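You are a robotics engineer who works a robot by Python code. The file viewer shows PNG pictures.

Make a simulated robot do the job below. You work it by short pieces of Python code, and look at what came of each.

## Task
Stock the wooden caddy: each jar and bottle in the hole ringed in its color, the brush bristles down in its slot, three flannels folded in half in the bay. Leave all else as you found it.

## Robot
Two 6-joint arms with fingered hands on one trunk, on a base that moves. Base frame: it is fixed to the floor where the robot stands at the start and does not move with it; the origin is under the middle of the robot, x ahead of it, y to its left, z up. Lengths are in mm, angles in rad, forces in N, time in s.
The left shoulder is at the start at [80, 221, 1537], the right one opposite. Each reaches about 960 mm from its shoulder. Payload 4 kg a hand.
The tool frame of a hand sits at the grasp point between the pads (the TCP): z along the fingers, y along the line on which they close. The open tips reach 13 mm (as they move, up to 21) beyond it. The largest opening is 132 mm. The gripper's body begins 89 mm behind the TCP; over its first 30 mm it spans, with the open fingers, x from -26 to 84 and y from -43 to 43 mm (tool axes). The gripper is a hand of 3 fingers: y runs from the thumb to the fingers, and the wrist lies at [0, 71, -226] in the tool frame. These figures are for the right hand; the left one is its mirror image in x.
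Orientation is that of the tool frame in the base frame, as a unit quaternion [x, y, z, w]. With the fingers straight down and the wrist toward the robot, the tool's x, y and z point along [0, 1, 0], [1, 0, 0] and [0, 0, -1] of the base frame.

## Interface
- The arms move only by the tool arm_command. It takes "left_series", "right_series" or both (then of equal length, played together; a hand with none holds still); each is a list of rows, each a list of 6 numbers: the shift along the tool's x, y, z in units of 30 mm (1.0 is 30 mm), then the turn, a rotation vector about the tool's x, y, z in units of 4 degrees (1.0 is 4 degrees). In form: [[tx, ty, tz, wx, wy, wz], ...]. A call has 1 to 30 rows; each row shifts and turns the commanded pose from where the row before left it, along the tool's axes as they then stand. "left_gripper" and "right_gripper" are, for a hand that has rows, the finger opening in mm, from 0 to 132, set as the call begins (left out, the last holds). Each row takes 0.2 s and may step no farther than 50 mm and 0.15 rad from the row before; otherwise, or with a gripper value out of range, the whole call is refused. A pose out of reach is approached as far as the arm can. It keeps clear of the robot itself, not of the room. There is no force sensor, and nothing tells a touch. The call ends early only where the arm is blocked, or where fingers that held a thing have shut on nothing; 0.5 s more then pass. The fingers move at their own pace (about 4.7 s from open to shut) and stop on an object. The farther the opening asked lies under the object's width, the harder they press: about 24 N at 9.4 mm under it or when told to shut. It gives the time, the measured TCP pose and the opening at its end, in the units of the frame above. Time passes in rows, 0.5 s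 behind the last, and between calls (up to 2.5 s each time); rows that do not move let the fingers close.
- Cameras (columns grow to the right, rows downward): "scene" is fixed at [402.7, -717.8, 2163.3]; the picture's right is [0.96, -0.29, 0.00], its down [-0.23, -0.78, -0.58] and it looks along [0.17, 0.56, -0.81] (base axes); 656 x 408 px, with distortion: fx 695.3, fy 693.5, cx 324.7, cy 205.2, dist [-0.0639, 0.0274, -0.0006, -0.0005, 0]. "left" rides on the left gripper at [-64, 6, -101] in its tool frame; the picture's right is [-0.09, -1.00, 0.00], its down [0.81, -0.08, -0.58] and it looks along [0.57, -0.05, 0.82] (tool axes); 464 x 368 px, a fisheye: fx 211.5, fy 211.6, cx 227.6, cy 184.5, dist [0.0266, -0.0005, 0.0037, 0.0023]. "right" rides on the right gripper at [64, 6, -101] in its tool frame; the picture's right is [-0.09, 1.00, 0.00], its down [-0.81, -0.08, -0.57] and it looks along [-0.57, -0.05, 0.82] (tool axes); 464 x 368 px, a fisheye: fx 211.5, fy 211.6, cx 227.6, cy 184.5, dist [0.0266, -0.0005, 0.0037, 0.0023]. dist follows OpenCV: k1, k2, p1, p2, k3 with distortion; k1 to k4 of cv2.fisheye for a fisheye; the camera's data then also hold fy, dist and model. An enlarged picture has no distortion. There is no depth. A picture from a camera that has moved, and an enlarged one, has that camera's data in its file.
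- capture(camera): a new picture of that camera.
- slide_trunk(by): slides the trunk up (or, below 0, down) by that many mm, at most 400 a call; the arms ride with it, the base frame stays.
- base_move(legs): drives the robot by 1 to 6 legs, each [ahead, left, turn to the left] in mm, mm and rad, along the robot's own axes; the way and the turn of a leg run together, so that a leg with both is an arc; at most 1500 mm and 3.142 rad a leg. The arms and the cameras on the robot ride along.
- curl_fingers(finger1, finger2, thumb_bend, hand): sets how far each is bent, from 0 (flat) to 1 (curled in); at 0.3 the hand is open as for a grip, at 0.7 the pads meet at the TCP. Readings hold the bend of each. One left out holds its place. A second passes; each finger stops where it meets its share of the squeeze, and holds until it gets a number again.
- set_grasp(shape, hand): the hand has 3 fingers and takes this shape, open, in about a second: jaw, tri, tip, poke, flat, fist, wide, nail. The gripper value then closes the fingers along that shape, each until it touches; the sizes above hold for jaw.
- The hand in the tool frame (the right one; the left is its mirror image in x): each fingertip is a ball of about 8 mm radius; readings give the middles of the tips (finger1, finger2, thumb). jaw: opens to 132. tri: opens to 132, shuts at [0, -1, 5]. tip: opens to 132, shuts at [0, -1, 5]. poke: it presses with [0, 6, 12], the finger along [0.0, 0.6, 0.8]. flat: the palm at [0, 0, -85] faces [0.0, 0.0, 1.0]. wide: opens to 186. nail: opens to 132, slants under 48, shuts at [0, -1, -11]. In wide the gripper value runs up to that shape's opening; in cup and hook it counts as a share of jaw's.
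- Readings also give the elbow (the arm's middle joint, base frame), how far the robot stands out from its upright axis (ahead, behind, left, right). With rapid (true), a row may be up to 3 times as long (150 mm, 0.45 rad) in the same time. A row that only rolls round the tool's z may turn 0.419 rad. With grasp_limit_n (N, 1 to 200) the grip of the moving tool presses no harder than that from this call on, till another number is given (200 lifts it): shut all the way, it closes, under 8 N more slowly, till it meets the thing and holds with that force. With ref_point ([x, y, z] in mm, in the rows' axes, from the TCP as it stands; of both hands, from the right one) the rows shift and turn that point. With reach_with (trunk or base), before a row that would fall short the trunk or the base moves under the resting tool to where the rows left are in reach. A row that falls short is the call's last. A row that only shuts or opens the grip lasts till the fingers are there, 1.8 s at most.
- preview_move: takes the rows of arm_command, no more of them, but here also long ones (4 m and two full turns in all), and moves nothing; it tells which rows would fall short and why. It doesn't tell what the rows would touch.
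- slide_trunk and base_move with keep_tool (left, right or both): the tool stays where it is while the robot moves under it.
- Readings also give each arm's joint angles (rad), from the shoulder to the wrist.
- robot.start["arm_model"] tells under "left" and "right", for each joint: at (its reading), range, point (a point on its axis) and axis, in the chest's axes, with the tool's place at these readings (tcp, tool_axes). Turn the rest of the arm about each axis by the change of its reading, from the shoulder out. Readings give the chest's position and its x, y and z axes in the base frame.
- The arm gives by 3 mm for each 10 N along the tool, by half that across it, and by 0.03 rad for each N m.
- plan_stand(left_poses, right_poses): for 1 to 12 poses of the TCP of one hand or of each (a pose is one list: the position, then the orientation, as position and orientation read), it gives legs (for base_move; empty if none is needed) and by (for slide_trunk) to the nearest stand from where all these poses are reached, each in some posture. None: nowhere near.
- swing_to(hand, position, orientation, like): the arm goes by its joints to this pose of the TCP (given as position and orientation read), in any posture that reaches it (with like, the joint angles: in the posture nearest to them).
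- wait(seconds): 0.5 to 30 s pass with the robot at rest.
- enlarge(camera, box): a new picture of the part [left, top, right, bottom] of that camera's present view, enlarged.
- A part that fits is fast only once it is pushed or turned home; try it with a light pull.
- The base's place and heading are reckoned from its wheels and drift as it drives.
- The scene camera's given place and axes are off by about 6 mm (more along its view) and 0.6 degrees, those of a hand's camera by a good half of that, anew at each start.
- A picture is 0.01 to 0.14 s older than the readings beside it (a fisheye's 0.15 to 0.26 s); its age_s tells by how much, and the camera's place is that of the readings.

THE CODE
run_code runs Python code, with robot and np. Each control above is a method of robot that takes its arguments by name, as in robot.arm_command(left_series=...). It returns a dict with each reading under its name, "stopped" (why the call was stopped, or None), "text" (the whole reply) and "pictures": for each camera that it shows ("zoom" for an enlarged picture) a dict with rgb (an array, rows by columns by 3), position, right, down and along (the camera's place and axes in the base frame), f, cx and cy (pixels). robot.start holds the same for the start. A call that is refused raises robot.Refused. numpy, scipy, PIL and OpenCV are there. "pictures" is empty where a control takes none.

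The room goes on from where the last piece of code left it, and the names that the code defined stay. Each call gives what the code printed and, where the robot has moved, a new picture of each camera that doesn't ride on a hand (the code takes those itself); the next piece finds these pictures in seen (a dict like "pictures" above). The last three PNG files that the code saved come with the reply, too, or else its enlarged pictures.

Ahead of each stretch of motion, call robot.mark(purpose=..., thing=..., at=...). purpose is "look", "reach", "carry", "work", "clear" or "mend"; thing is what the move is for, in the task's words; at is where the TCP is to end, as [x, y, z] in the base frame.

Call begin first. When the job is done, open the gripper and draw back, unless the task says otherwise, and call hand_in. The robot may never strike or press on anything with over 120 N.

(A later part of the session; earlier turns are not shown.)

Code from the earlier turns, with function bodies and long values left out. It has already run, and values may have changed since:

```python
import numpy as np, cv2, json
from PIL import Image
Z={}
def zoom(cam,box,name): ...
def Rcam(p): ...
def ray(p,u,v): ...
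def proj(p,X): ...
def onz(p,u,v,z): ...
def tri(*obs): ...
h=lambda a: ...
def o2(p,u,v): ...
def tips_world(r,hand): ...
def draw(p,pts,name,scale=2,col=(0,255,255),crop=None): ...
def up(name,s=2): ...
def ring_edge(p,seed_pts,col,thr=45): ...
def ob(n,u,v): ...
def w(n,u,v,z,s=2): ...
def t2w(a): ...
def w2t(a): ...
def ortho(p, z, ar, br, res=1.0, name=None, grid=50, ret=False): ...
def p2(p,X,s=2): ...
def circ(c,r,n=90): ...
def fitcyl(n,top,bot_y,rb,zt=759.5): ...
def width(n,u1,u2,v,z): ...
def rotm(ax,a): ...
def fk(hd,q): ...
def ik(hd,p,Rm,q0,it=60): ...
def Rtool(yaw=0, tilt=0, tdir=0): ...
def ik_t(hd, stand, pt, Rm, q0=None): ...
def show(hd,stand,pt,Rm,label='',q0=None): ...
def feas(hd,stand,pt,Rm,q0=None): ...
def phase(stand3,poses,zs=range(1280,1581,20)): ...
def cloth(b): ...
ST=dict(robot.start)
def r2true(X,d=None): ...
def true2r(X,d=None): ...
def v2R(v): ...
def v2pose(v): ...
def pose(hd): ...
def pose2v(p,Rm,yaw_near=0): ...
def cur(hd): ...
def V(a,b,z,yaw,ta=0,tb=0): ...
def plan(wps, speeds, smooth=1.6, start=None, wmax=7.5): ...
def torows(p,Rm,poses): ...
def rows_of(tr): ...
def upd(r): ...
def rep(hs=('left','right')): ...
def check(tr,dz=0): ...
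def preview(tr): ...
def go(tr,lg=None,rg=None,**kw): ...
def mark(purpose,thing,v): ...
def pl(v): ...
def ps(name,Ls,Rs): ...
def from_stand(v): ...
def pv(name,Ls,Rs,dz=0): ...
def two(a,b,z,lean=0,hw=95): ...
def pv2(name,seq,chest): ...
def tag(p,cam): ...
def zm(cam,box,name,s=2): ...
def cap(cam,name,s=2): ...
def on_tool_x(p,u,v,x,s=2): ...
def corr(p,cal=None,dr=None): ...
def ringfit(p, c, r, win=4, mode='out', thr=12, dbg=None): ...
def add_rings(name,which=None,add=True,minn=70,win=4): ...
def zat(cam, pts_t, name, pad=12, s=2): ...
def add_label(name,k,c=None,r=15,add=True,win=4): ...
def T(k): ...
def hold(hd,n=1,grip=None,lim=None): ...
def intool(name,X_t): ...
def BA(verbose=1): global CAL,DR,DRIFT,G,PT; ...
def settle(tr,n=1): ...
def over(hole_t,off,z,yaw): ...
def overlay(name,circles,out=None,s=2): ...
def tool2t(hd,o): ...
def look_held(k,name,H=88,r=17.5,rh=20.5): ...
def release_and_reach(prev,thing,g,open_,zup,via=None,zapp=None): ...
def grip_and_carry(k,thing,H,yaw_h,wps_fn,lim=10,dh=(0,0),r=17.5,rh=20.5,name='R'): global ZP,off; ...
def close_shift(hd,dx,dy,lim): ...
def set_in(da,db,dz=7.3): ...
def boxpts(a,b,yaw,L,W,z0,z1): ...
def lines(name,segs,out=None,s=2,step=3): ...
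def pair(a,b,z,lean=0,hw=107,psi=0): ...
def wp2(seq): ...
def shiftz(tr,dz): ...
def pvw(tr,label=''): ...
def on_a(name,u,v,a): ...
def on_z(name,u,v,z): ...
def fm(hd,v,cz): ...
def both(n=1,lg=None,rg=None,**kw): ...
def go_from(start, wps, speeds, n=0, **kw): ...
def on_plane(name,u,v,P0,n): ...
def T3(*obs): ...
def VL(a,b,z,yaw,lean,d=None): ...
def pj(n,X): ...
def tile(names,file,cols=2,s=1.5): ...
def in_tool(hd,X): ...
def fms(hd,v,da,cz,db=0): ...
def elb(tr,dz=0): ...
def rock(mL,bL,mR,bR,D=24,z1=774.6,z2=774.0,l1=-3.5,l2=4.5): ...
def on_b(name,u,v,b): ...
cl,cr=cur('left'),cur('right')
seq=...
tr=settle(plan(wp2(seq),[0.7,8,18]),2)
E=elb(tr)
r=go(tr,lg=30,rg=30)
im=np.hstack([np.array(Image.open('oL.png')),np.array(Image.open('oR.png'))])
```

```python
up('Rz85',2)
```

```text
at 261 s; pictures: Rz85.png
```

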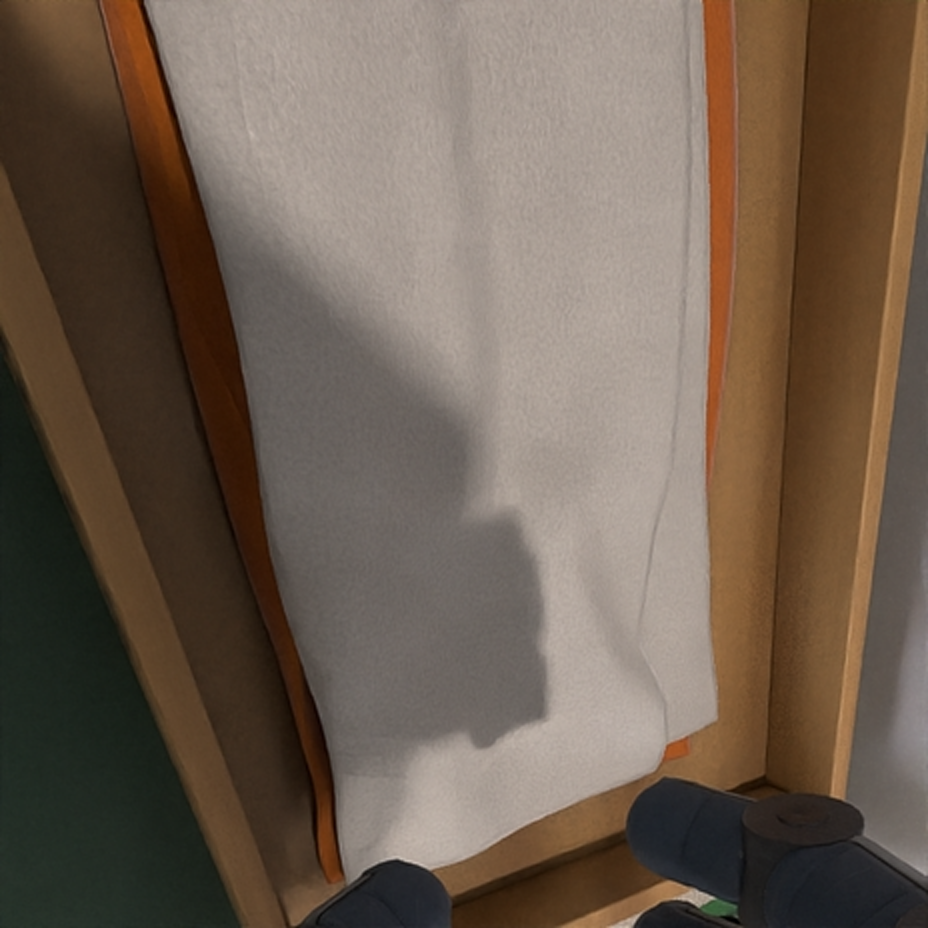

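```python
print('white bottom',T3(('Rz85',718,720),('z85',1017,540)),T3(('Rz85',718,720),('Rz84',587,752)))
print('white top',T3(('Rz85',661,768),('z85',970,581)))
print('fold',T3(('Rz85',345,880),('z85',735,722)))
print('orange',T3(('Rz85',687,755),('z85',1006,567)))
print('floor corner',T3(('Rz85',766,778),('Rz84',658,836)))
TH=np.array([-0.3,-24.2,4.7])
def thumb_pose(p,la,lb,yaw=0):
    v=V(0,0,0,yaw,la,lb); v[:3]=np.array(p)-v2R(v)@TH; return v
for la,lb in [(28,0),(28,10),(35,0),(35,10),(35,15),(40,10),(40,20)]:
    v=thumb_pose([508,728,781],la,lb)
    print(la,lb,v.round(0),[np.round(fm('right',v,cz)[0],2) for cz in (1421,1400,1380)], 'fingers',(v[:3]+v2R(v)@np.array([12,23,5])).round(0),(v[:3]+v2R(v)@np.array([-12,23,5])).round(0))
```

```text
white bottom (array([531., 716., 766.]), [1.3, 1.3]) (array([527., 718., 772.]), [0.0, 0.0])
white top (array([502., 708., 772.]), [1.5, 1.5])
fold (array([393., 710., 776.]), [0.7, 0.7])
orange (array([517., 707., 767.]), [0.6, 0.6])
floor corner (array([555., 688., 768.]), [0.1, 0.1])
28 0 [527. 728. 797.   0.  28.   0.] [np.float64(-0.23), np.float64(-0.18), np.float64(-0.14)] fingers [550. 740. 803.] [550. 716. 803.]
28 10 [527. 727. 796.   0.  28.  10.] [np.float64(-0.14), np.float64(-0.09), np.float64(-0.04)] fingers [549. 738. 805.] [550. 715. 801.]
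35 0 [525. 728. 799.   0.  35.   0.] [np.float64(-0.16), np.float64(-0.11), np.float64(-0.06)] fingers [547. 740. 808.] [547. 716. 808.]
35 10 [525. 726. 799.   0.  35.  10.] [np.float64(-0.06), np.float64(0.08), np.float64(0.17)] fingers [546. 738. 810.] [547. 714. 806.]
35 15 [525. 725. 798.   0.  35.  15.] [np.float64(-0.01), np.float64(0.16), np.float64(0.21)] fingers [546. 736. 811.] [548. 713. 805.]
40 10 [524. 726. 800.   0.  40.  10.] [np.float64(-0.0), np.float64(0.17), np.float64(0.22)] fingers [544. 737. 813.] [545. 714. 809.]
40 20 [524. 724. 800.   0.  40.  20.] [np.float64(0.19), np.float64(0.24), np.float64(0.27)] fingers [543. 734. 814.] [546. 712. 807.]
at 261 s; pictures: none, as the robot has not moved
```

```python
p=Z['R85']; pp,Rm=pose('right')
def on_toolx(name,u,v,x):
    p=Z[name]; X0=w(name,u,v,700.); c=np.array(corr(p)['position']); d=X0-c
    c=true2r(c); X0=true2r(X0); d=X0-c
    ct=Rm.T@(c-pp); dt=Rm.T@d; s=(x-ct[0])/dt[0]; return (ct+s*dt).round(1)
for nm,u,v,x in [('tip',365,350,0),('distal joint',300,400,0),('knuckle disc',215,440,11),('knuckle mid',235,470,0),('base',240,625,0)]:
    print(nm,on_toolx('R85',u,v,x))
for la,lb in [(30,12),(33,12),(35,10)]:
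    v=thumb_pose([508,728,781],la,lb)
    print(la,lb,v.round(0),[np.round(fm('right',v,cz)[0],2) for cz in (1395,1385,1375)])
```

```text
tip [  0.  -25.2   8.7]
distal joint [  0.  -40.  -14.9]
knuckle disc [ 11.  -49.7 -42. ]
knuckle mid [  0. -50. -41.]
base [  0.  -34.6 -78.9]
30 12 [527. 726. 797.   0.  30.  12.] [np.float64(-0.03), np.float64(-0.0), np.float64(0.13)]
33 12 [526. 726. 798.   0.  33.  12.] [np.float64(0.11), np.float64(0.15), np.float64(0.18)]
35 10 [525. 726. 799.   0.  35.  10.] [np.float64(0.12), np.float64(0.16), np.float64(0.19)]
at 261 s; pictures: none, as the robot has not moved
```

```python
v0=thumb_pose([487,729,781.0],33,12)
mark('mend','white flannel',v0)
upd(robot.slide_trunk(by=-32))
tr=settle(plan({'right':[thumb_pose([470,730,805],33,12),thumb_pose([486,729,790],33,12),v0]},[22,12,4]),1)
if pvw(tr):
    r=go(tr); print(r['stopped']); rep()
    print('thumb',tool2t('right',ST['right_fingertips'][2] if 'right_fingertips' in ST else TH).round(1))
    zm('right',[130,60,330,260],'Rz86'); zat('scene',[[380,690,770],[560,690,770],[560,990,800],[380,990,830]],'z86',pad=6)
```

```text
every row is in reach
  miss right [ 0.3  0.3 -0.1  0.1 -0.   0.2]
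None
left [404.8 933.3 835.5   0.3  31.9   0.2] grip 30.2 q [ 0.5   0.08  1.74 -0.07 -1.94 -0.52] tips [[-11.5, 23.3, 5.8], [12.3, 23.4, 6.2], [0.1, -24.1, 3.8]]
right [505.  727.3 797.9   0.1  33.   12.2] grip 30.5 q [-0.7   0.68  0.7   0.23 -1.36  0.58] tips [[11.8, 22.9, 5.1], [-11.9, 23.8, 5.4], [-0.3, -24.2, 4.7]]
chest z 1389.4 t 264.1
thumb [487.3 729.3 780.9]
at 264 s; pictures: scene, Rz86.png, z86.png
```

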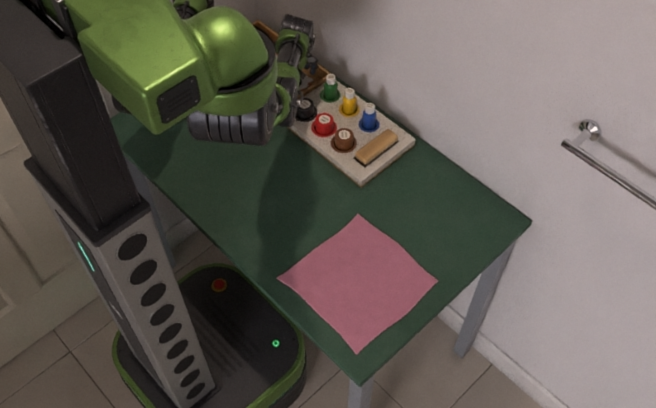

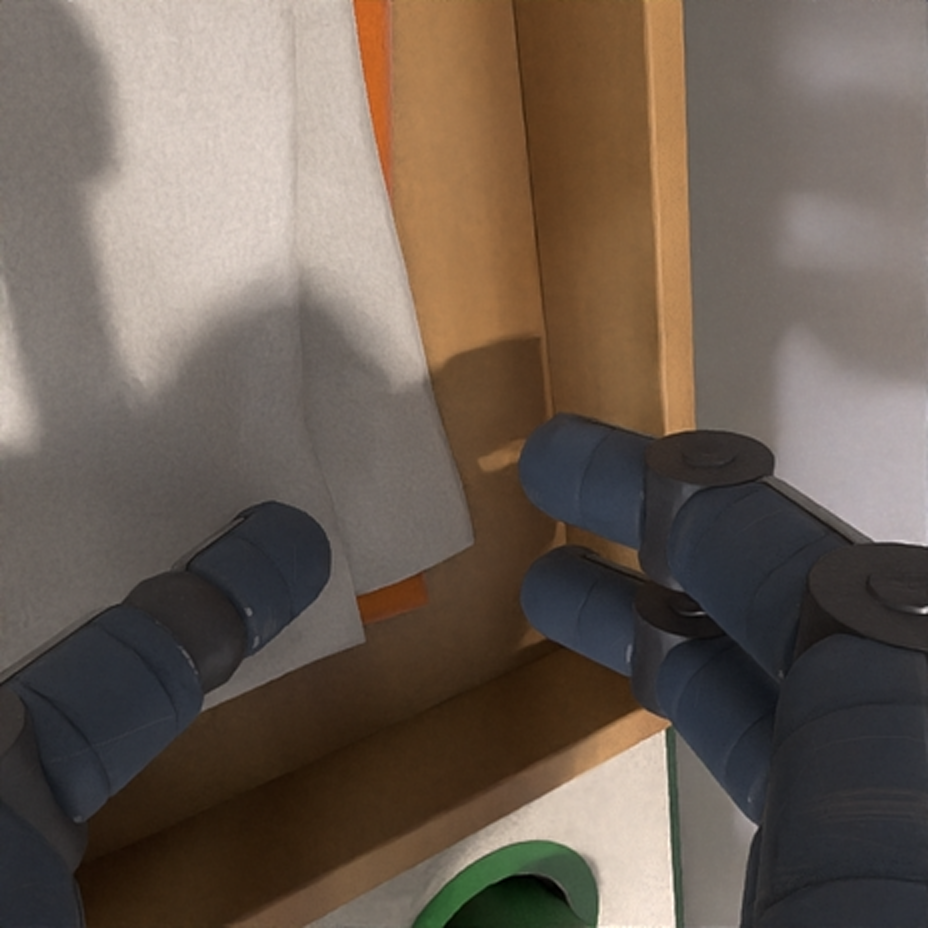

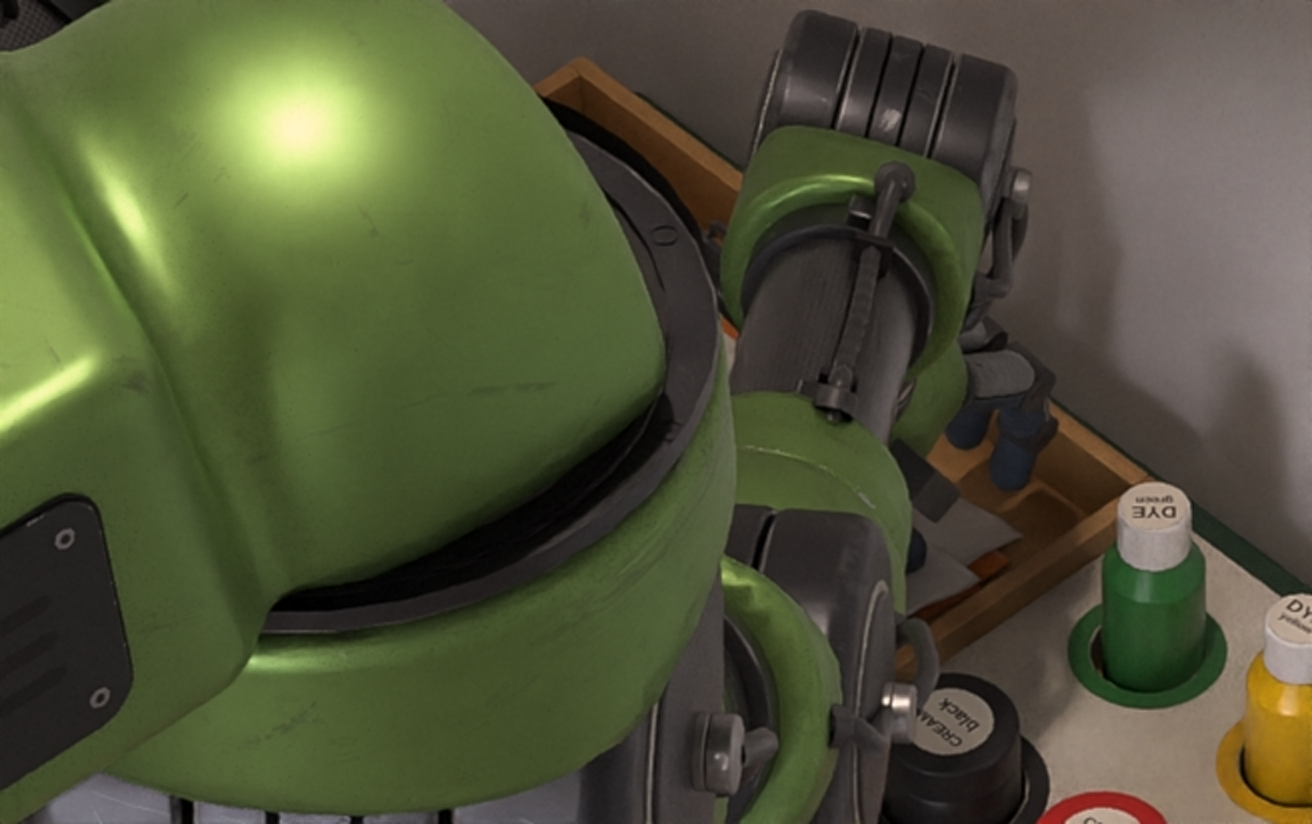

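```python
print('white bottom',T3(('Rz85',718,720),('Rz86',474,542)),'orange',T3(('Rz85',687,755),('Rz86',427,605)))
print('top',on_z('Rz86',364,641,773),'bottom',on_z('Rz86',474,542,771),'hem',on_z('Rz86',301,380,773))
v1=thumb_pose([498,729.5,779.3],33,12)
tr=settle(plan({'right':[thumb_pose([488,729,779.3],33,12),v1]},[2,4],smooth=1.0),1)
r=go(tr); print(r['stopped']); rep()
zm('right',[130,60,330,260],'Rz87')
```

```text
white bottom (array([532., 716., 767.]), [0.5, 0.5]) orange (array([520., 706., 764.]), [0.1, 0.1])
top [502.1  707.82 773.  ] bottom [529.62 718.29 771.  ] hem [500.77 755.75 773.  ]
  miss right [-0.1  0.1  0.3  0.1 -0.2  0.2]
None
left [404.7 933.4 835.5   0.3  32.1   0.2] grip 30.2 q [ 0.5   0.08  1.74 -0.07 -1.94 -0.52] tips [[-11.5, 23.3, 5.8], [12.3, 23.4, 6.2], [0.1, -24.1, 3.8]]
right [515.6 727.5 796.6   0.1  32.8  12.2] grip 29.7 q [-0.69  0.73  0.6   0.24 -1.32  0.56] tips [[11.8, 22.9, 5.1], [-11.9, 23.8, 5.4], [-0.2, -23.3, 3.8]]
chest z 1389.4 t 265.4
at 265 s; pictures: scene, Rz87.png
```

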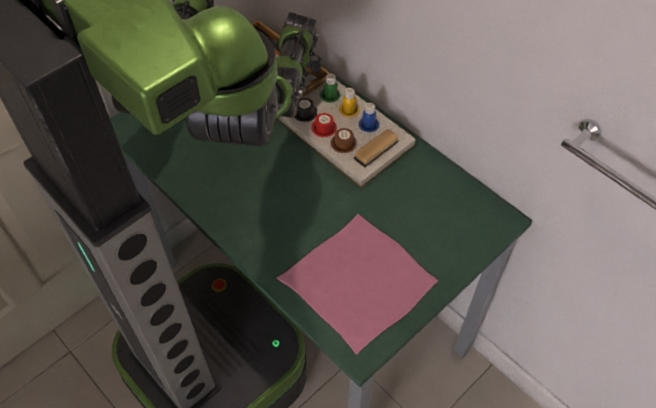

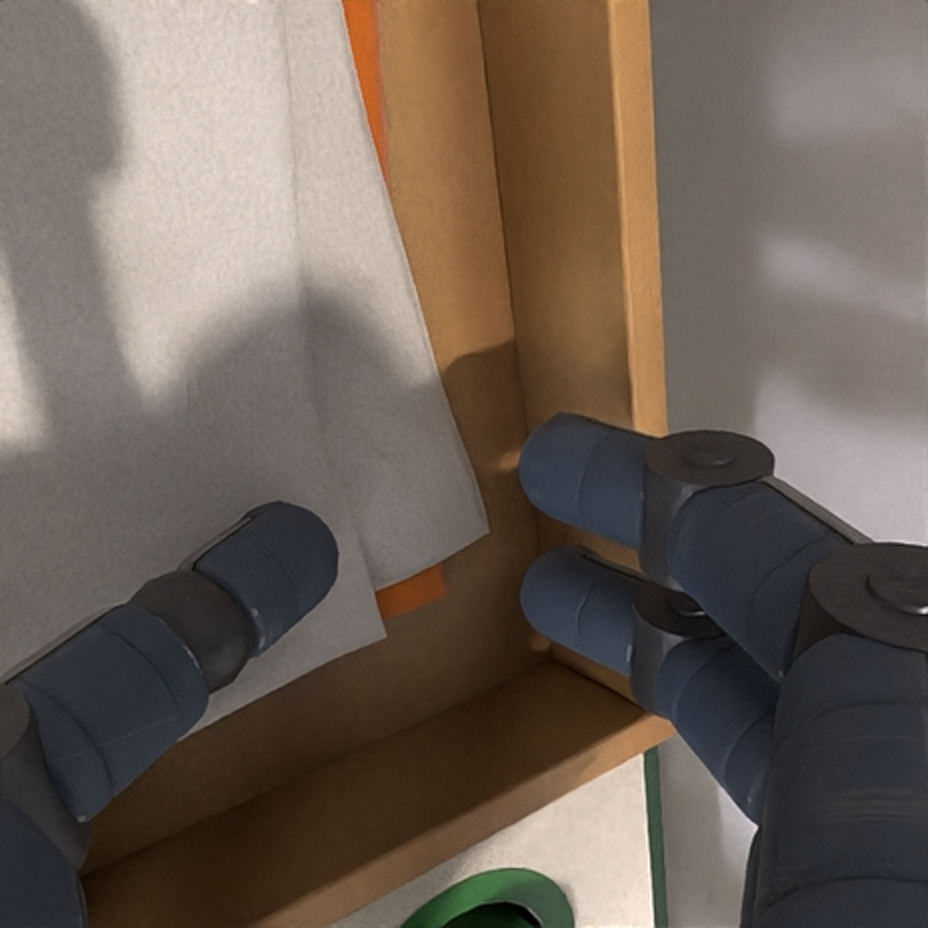

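```python
print('now top',on_z('Rz87',386,636,773),'bottom',on_z('Rz87',489,531,769),'orange',on_z('Rz87',446,595,767))
P=lambda a,z,b=729.5: thumb_pose([a,b,z],33,12)
t1=settle(plan({'right':[P(485,779.3)]},[5],smooth=1.0),0)
t2=plan({'right':[P(485,781.7),P(496,781.7)]},[2.4,4],smooth=1.0,start={'right':P(485,779.3)})
tr=settle({'right':np.vstack([t1['right'],t2['right']])},1)
r=go(tr); print(r['stopped']); rep()
zm('right',[130,60,330,260],'Rz88')
```

```text
now top [516.74 707.84 773.  ] bottom [544.51 719.26 769.  ] orange [533.7  708.44 767.  ]
  miss right [ 0.5 -0.1 -0.2 -0.1  0.1 -0.3]
None
left [404.8 933.3 835.5   0.3  31.9   0.2] grip 30.2 q [ 0.5   0.08  1.74 -0.07 -1.94 -0.52] tips [[-11.5, 23.3, 5.8], [12.3, 23.4, 6.2], [0.1, -24.1, 3.8]]
right [514.2 727.3 798.5  -0.1  33.1  11.7] grip 29.4 q [-0.69  0.72  0.63  0.23 -1.33  0.57] tips [[11.8, 22.9, 5.1], [-11.9, 23.8, 5.4], [-0.2, -25.3, 4.2]]
chest z 1389.4 t 267.9
at 268 s; pictures: scene, Rz88.png
```

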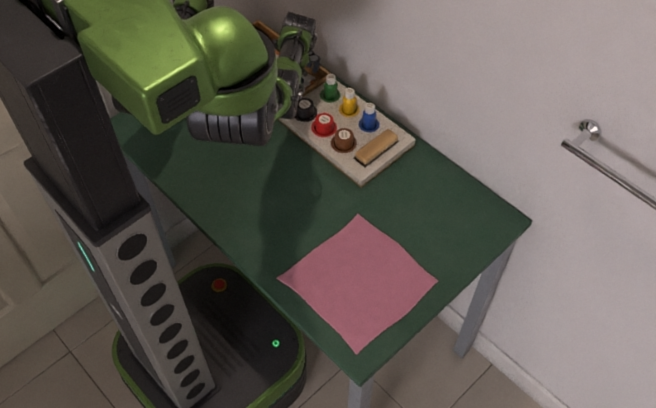

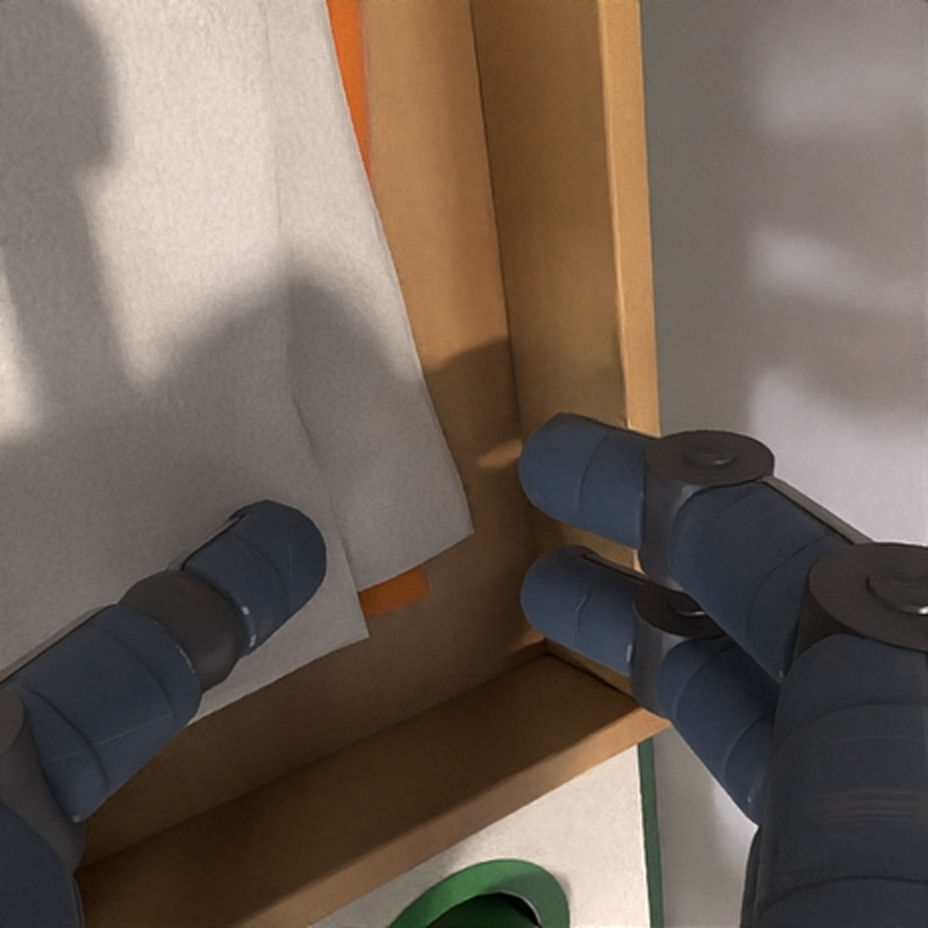

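```python
print('now top',on_z('Rz88',369,637,773),'bottom',on_z('Rz88',473,532,769),'orange',on_z('Rz88',431,595,767))
tr=settle(plan({'right':[P(496.5,783.2),P(504,783.4)]},[1.7,4],smooth=1.0),1)
r=go(tr); print(r['stopped']); rep()
zm('right',[130,60,330,260],'Rz89')
```

```text
now top [512.57 707.67 773.  ] bottom [540.44 718.89 769.  ] orange [529.8  708.24 767.  ]
  miss right [-0.3  0.2 -0.9 -0.   0.2 -0.3]
None
left [405.  933.4 835.3   0.3  31.9   0.2] grip 30.2 q [ 0.5   0.08  1.74 -0.07 -1.94 -0.52] tips [[-11.5, 23.3, 5.8], [12.3, 23.4, 6.2], [0.1, -24.1, 3.8]]
right [521.5 727.6 799.5  -0.   33.2  11.7] grip 30.2 q [-0.69  0.76  0.58  0.23 -1.31  0.56] tips [[11.8, 22.9, 5.1], [-11.9, 23.8, 5.4], [0.2, -24.2, 4.1]]
chest z 1389.3 t 269.1
at 269 s; pictures: scene, Rz89.png
```

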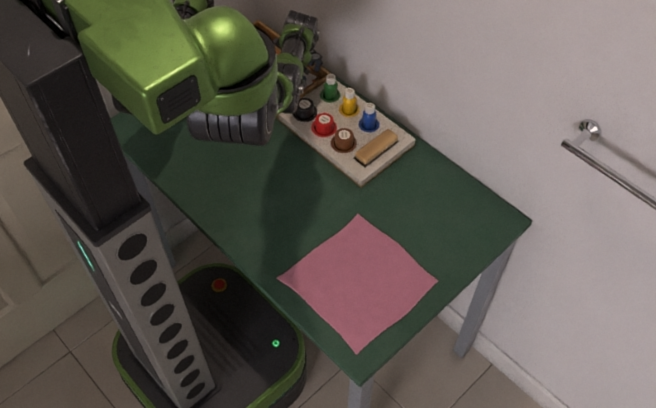

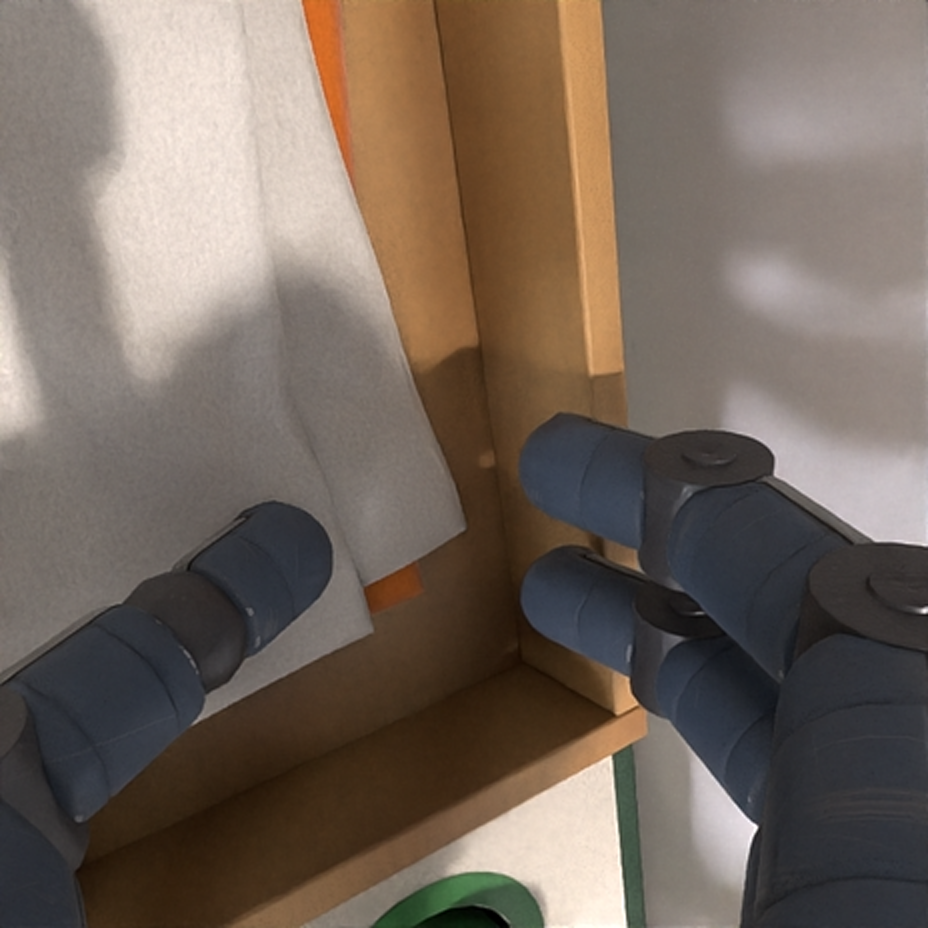

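```python
print('now top',on_z('Rz89',374,632,773),'bottom',on_z('Rz89',466,528,769),'orange',on_z('Rz89',423,593,767), 'thumb',tool2t('right',[0.2,-24.2,4.1]).round(1))
t1=plan({'right':[P(503,781.0),P(485,781.0)]},[2,6],smooth=1.0)
t2=plan({'right':[P(485,785.0),P(496,785.0)]},[3,4],smooth=1.0,start={'right':P(485,781.0)})
tr=settle({'right':np.vstack([t1['right'],t2['right']])},1)
r=go(tr); print(r['stopped']); rep()
zm('right',[130,60,330,260],'Rz90')
```

```text
now top [521.58 708.06 773.  ] bottom [547.01 720.12 769.  ] orange [536.05 709.13 767.  ] thumb [503.4 730.  783. ]
  miss right [ 0.9 -0.3 -0.4  0.3 -0.3  0.3]
None
left [404.9 933.4 835.4   0.3  31.9   0.2] grip 30.2 q [ 0.5   0.08  1.74 -0.07 -1.94 -0.52] tips [[-11.5, 23.3, 5.8], [12.3, 23.4, 6.2], [0.1, -24.1, 3.8]]
right [514.7 727.2 801.6   0.3  32.7  12.3] grip 30.5 q [-0.69  0.72  0.65  0.24 -1.35  0.56] tips [[11.8, 22.9, 5.1], [-11.9, 23.8, 5.4], [0.2, -24.2, 4.1]]
chest z 1389.4 t 271.8
at 272 s; pictures: scene, Rz90.png
```

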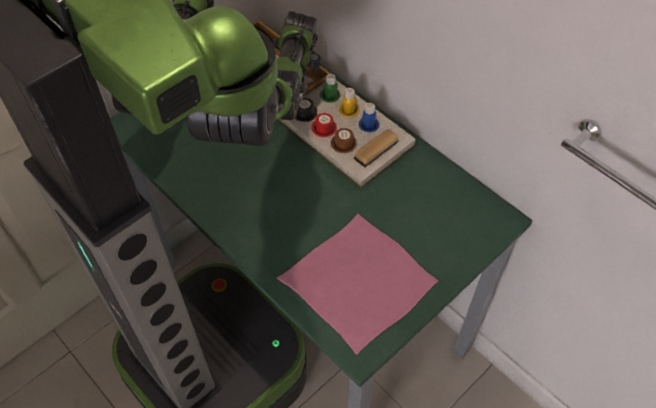

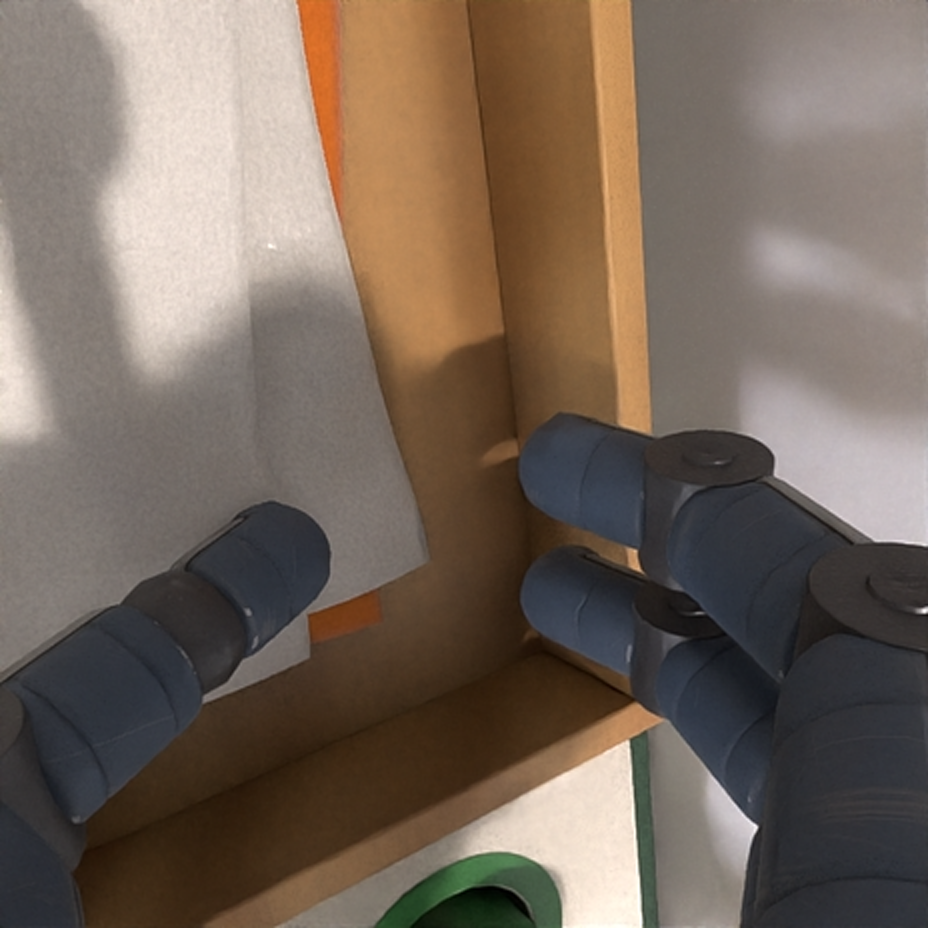

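```python
print('now top',on_z('Rz90',311,658,773),'bottom',on_z('Rz90',428,561,769),'orange',on_z('Rz90',382,622,767), 'thumb',tool2t('right',[0.2,-24.2,4.1]).round(1))
t1=plan({'right':[P(486,786,728),P(485,783.7,728)]},[6,2.5],smooth=1.0)
t2=plan({'right':[P(496,783.7,728.5)]},[4],smooth=1.0,start={'right':P(485,783.7,728)})
tr=settle({'right':np.vstack([t1['right'],t2['right']])},1)
r=go(tr); print(r['stopped']); rep()
zm('right',[130,60,330,260],'Rz91')
```

```text
now top [502.51 706.4  773.  ] bottom [531.56 715.25 769.  ] orange [520.17 705.23 767.  ] thumb [496.5 729.5 785.3]
  miss right [-1.3 -0.2 -0.1 -0.1  0.3 -0.1]
None
left [404.9 933.4 835.4   0.3  31.9   0.2] grip 30.2 q [ 0.5   0.08  1.74 -0.07 -1.94 -0.52] tips [[-11.5, 23.3, 5.8], [12.3, 23.4, 6.2], [0.1, -24.1, 3.8]]
right [512.5 726.3 800.6  -0.1  33.3  11.9] grip 30.8 q [-0.69  0.7   0.68  0.23 -1.35  0.58] tips [[11.8, 22.9, 5.1], [-11.9, 23.8, 5.4], [0.2, -24.2, 4.1]]
chest z 1389.3 t 273.8
at 274 s; pictures: scene, Rz91.png
```

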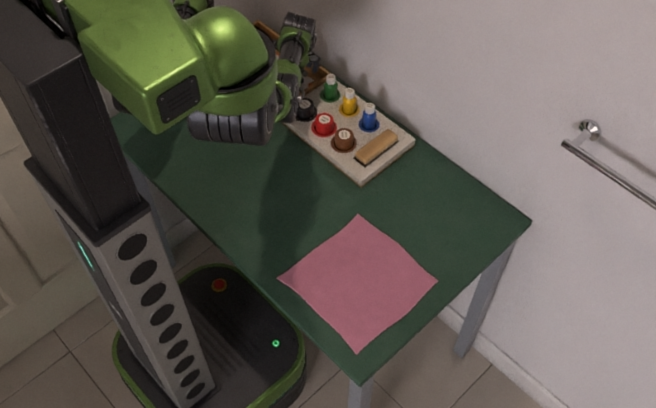

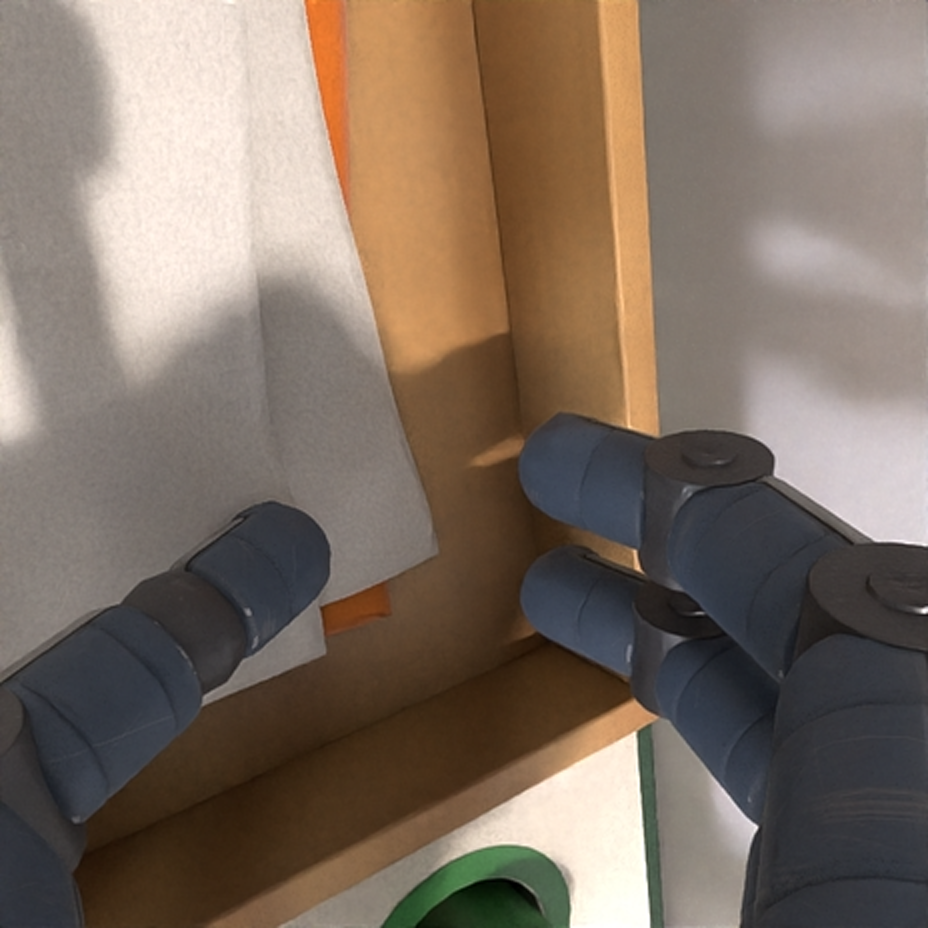

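```python
print('now top',on_z('Rz91',327,653,773),'bottom',on_z('Rz91',438,553,769),'orange',on_z('Rz91',390,615,767), 'thumb',tool2t('right',[0.2,-24.2,4.1]).round(1))
tr=plan({'right':[P(496,783.0,728),P(505,783.0,728.5),P(503,792,729),V(470,735,832,0,32,5)]},[1.5,4,8,25],smooth=1.0)
mark('clear','white flannel',tr['right'][-1])
if pvw(tr):
    r=go(tr); print(r['stopped'])
    mark('reach','pink flannel',V(158,79,796,0,3))
    upd(robot.slide_trunk(by=89)); rep()
    zm('right',[130,20,300,190],'Rz92'); zm('left',[160,0,320,170],'Lz92')
    ortho(Z['Lz92'],774,(360,570),(780,1000),0.35,'oL.png',20); ortho(Z['Rz92'],773,(360,570),(670,890),0.35,'oR.png',20)
    im=np.hstack([np.array(Image.open('oL.png')),np.array(Image.open('oR.png'))]); Image.fromarray(im).save('o92.png')
    import os; os.remove('oL.png'); os.remove('oR.png')
```

```text
now top [503.27 705.78 773.  ] bottom [531.66 715.35 769.  ] orange [519.73 705.42 767.  ] thumb [494.5 728.7 784.1]
 every row is in reach
  miss right [ 1.1 -1.2  0.5 -0.1 -0.1  0. ]
None
left [404.6 933.6 924.    0.3  31.9   0.2] grip 30.2 q [ 0.5   0.08  1.74 -0.07 -1.94 -0.52] tips [[-11.5, 23.3, 5.8], [12.3, 23.4, 6.2], [0.1, -24.1, 3.8]]
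right [470.4 734.  920.5  -0.2  31.7   5. ] grip 30.8 q [-0.78  0.64  0.89  0.16 -1.57  0.75] tips [[11.8, 22.9, 5.1], [-11.9, 23.8, 5.4], [0.2, -24.2, 4.1]]
chest z 1478.7 t 277.5
at 278 s; pictures: scene, Rz92.png, Lz92.png, o92.png
```

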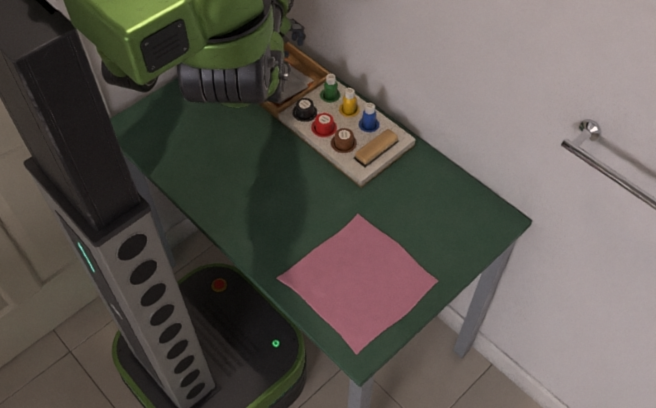

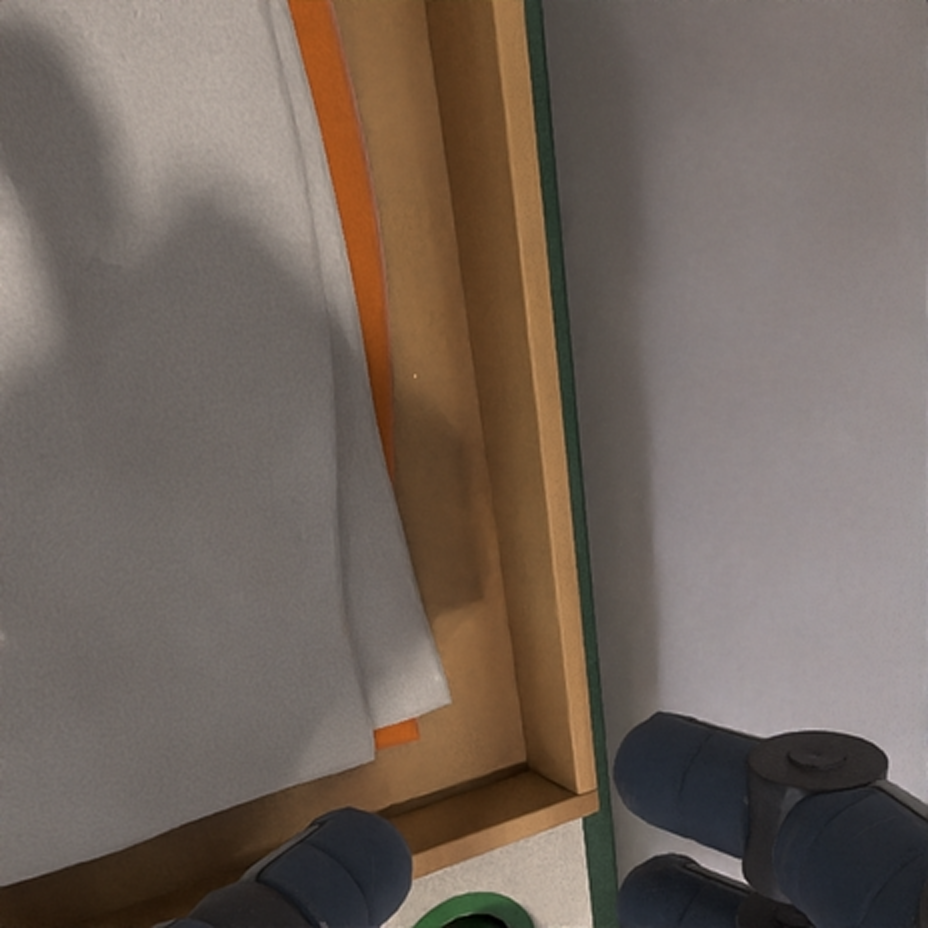

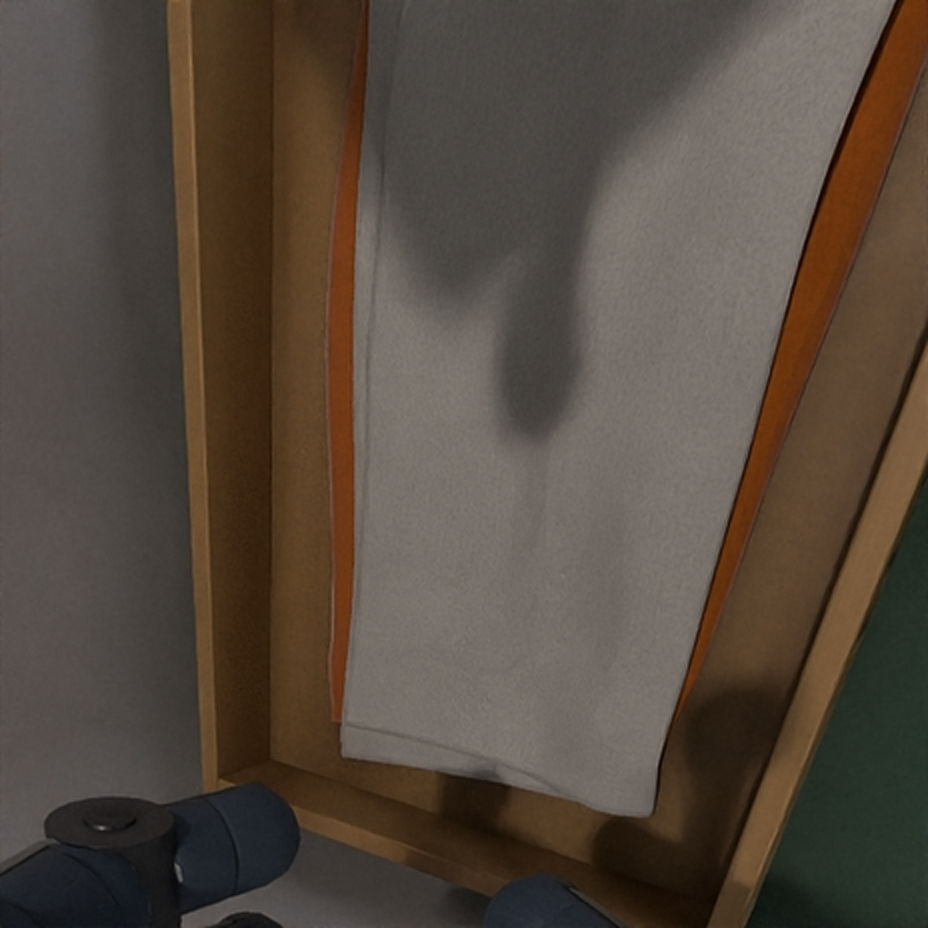

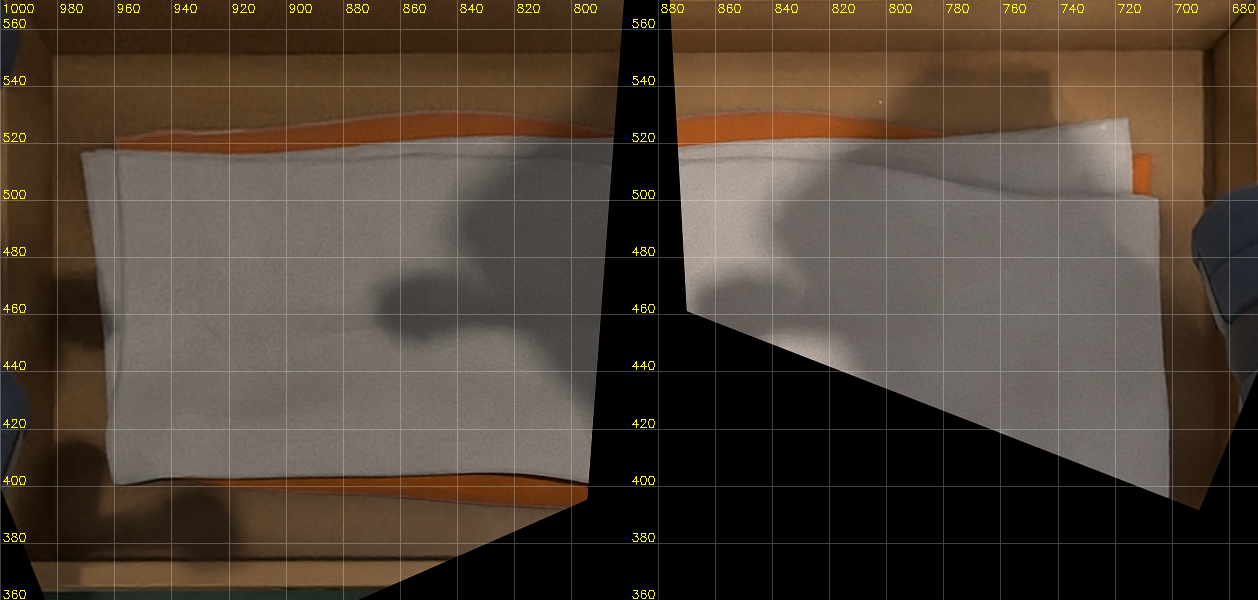

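```python
zat('scene',[[30,40,760],[30,325,760],[320,325,760],[320,40,760]],'z93',pad=8,s=0)
ortho(Z['z93'],762,(10,340),(20,350),0.45,'o93.png',20)
bL,bR=285.,79.; mC=174.5-16
seq=[(V(400,800,935,0,30),V(420,596,935,0,30)),
     (V(300,470,925,0,24),V(300,264,925,0,24)),
     (V(200,300,850,0,10),V(200,94,850,0,10)),
     (V(mC+12,bL,812,0,1),V(mC+12,bR,812,0,1)),
     (V(mC+12,bL,797,0,-1),V(mC+12,bR,797,0,-1))]
tr=settle(plan(wp2(seq),[42,46,42,24,12]),1)
check(tr); print(pvw(tr))
```

```text
check left rows 23 err 21.6 margin (np.float64(0.0), 4, 3) end q [-1.05  0.48  0.77  0.61 -1.65  0.97] wrist max a 348 b 921 elbow min z 1102
 check right rows 23 err 35.5 margin (np.float64(0.0), 4, 6) end q [ 0.69 -0.09  1.53 -0.47 -1.99 -0.76] wrist max a 408 b 703 elbow min z 1102
 left hand would fall short: row 5, 7 (row 5: joint 5 at its end (1 is at the shoulder); short by 30.0 mm and 0.017 rad; no clear posture reaches the last pose from here; it does with the base 100.0 mm ahead and 0.0 to the left; it does with the tool turned by [0.122, -0.227, 0.0] rad about the base axes; with reach_with the robot looks for a place from which the rows are in reach) | right hand would fall short: row 7, 8, 9, 10, 12 (row 7: joint 5 at its end (1 is at the shoulder); short by 11.0 mm and 0.017 rad; another posture of the arm reaches the last pose; with reach_with the robot looks for a place from which the rows are in reach)
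False
at 278 s; pictures: scene, o93.png
```

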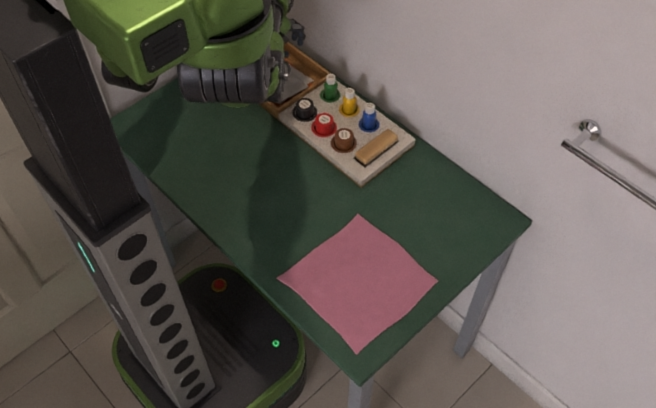

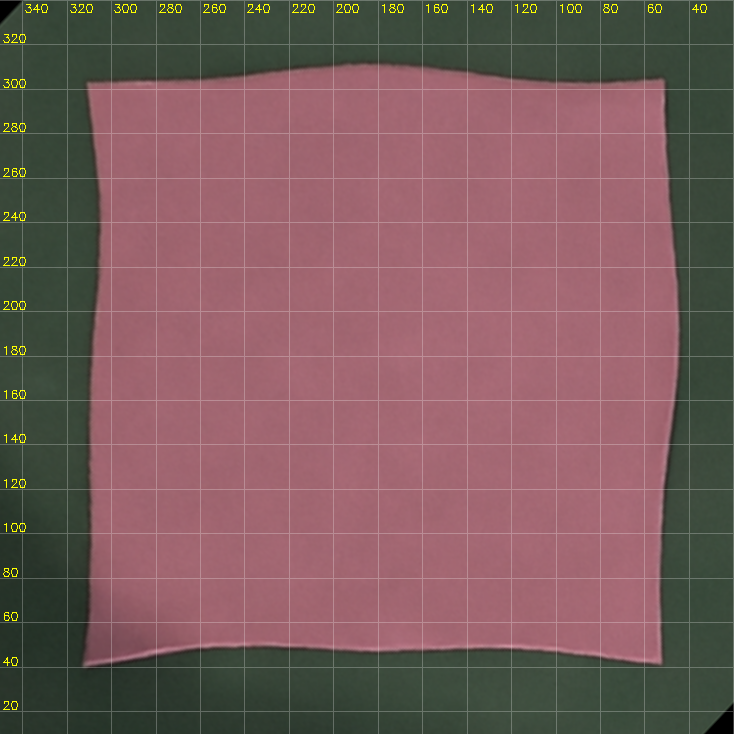

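```python
seq=[(V(415,820,915,0,37),V(440,616,915,0,37)),
     (V(340,560,885,0,38),V(340,354,885,0,38)),
     (V(270,400,855,0,30),V(270,194,855,0,30)),
     (V(195,300,822,0,12),V(195,94,822,0,12)),
     (V(mC+12,bL,806,0,2),V(mC+12,bR,806,0,2)),
     (V(mC+12,bL,795,0,-1),V(mC+12,bR,795,0,-1))]
tr=settle(plan(wp2(seq),[42,46,46,40,20,10]),1)
check(tr); print(pvw(tr))
E=elb(tr); print(np.c_[tr['left'][:,:3],E['left'][:,12:14],E['right'][:,12:14],E['left'][:,:3]].round(2))
for da,z,ln in [(12,774.6,-3.5),(-12,774.6,-3.5),(-12,774,4.5),(12,774,4.5)]:
    print(da,ln,[[round(float(fm(hd,V(mC+da,b,z,0,ln),cz)[0]),2) for cz in (1460,1478,1500,1520)] for hd,b in (('left',bL),('right',bR))])
```

```text
check left rows 22 err 0.0 margin (np.float64(0.08), 4, 0) end q [-1.05  0.49  0.75  0.61 -1.64  0.96] wrist max a 344 b 921 elbow min z 1102
 check right rows 22 err 0.0 margin (np.float64(0.02), 4, 19) end q [ 0.69 -0.09  1.53 -0.47 -1.98 -0.76] wrist max a 407 b 703 elbow min z 1102
 every row is in reach
True
[[ 405.72  921.37  923.03    0.08    0.      0.42    0.     40.88  764.72 1107.47]
 [ 408.78  887.96  920.38    0.11    0.01    0.35    0.     27.22  753.84 1104.92]
 [ 412.25  849.91  917.37    0.14    0.01    0.3     0.03   12.8   744.72 1103.18]
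 [ 410.66  810.8   913.78    0.17    0.01    0.27    0.02   -2.69  738.29 1102.19]
 [ 400.56  769.94  909.22    0.19    0.02    0.24    0.02  -20.53  734.93 1101.95]
 [ 388.67  728.71  904.47    0.21    0.02    0.23    0.02  -35.19  735.77 1102.39]
 [ 376.77  687.48  899.71    0.23    0.02    0.24    0.02  -44.12  739.67 1102.96]
 [ 364.88  646.25  894.95    0.25    0.02    0.25    0.02  -46.55  744.43 1103.23]
 [ 352.99  605.02  890.19    0.27    0.01    0.27    0.02  -42.67  747.42 1103.02]
 [ 340.13  563.92  884.97    0.28    0.02    0.29    0.03  -33.45  746.16 1102.46]
 [ 323.95  523.32  878.12    0.27    0.02    0.28    0.03  -20.42  738.78 1101.96]
 [ 306.28  482.94  870.55    0.27    0.02    0.27    0.03   -6.05  725.32 1102.21]
 [ 288.62  442.55  862.98    0.27    0.02    0.26    0.03    7.99  706.45 1103.86]
 [ 270.05  404.06  854.97    0.28    0.02    0.23    0.02   20.87  683.52 1107.42]
 [ 248.65  371.53  845.6     0.28    0.02    0.18    0.03   32.56  659.61 1112.94]
 [ 226.09  341.45  835.68    0.29    0.02    0.13    0.03   43.73  634.39 1120.8 ]
 [ 204.04  312.71  825.78    0.31    0.03    0.1     0.02   54.66  607.47 1131.58]
 [ 186.1   294.78  816.12    0.33    0.04    0.07    0.01   65.12  585.8  1142.73]
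 [ 174.06  287.18  806.6     0.34    0.04    0.04    0.01   75.74  569.89 1153.11]
 [ 170.5   285.    798.13    0.36    0.03    0.02    0.     85.16  558.32 1162.12]
 [ 170.5   285.    795.      0.37    0.01    0.02    0.     88.74  554.41 1165.53]
 [ 170.5   285.    795.      0.37    0.01    0.02    0.     88.74  554.41 1165.53]]
12 -3.5 [[0.21, 0.15, -0.04, -0.11], [-0.01, 0.05, 0.11, 0.17]]
-12 -3.5 [[0.25, 0.2, 0.09, -0.07], [0.02, 0.07, 0.13, 0.18]]
-12 4.5 [[0.3, 0.26, 0.2, 0.12], [0.13, 0.17, 0.23, 0.29]]
12 4.5 [[0.27, 0.23, 0.17, -0.02], [0.1, 0.15, 0.21, 0.27]]
at 278 s; pictures: scene
```

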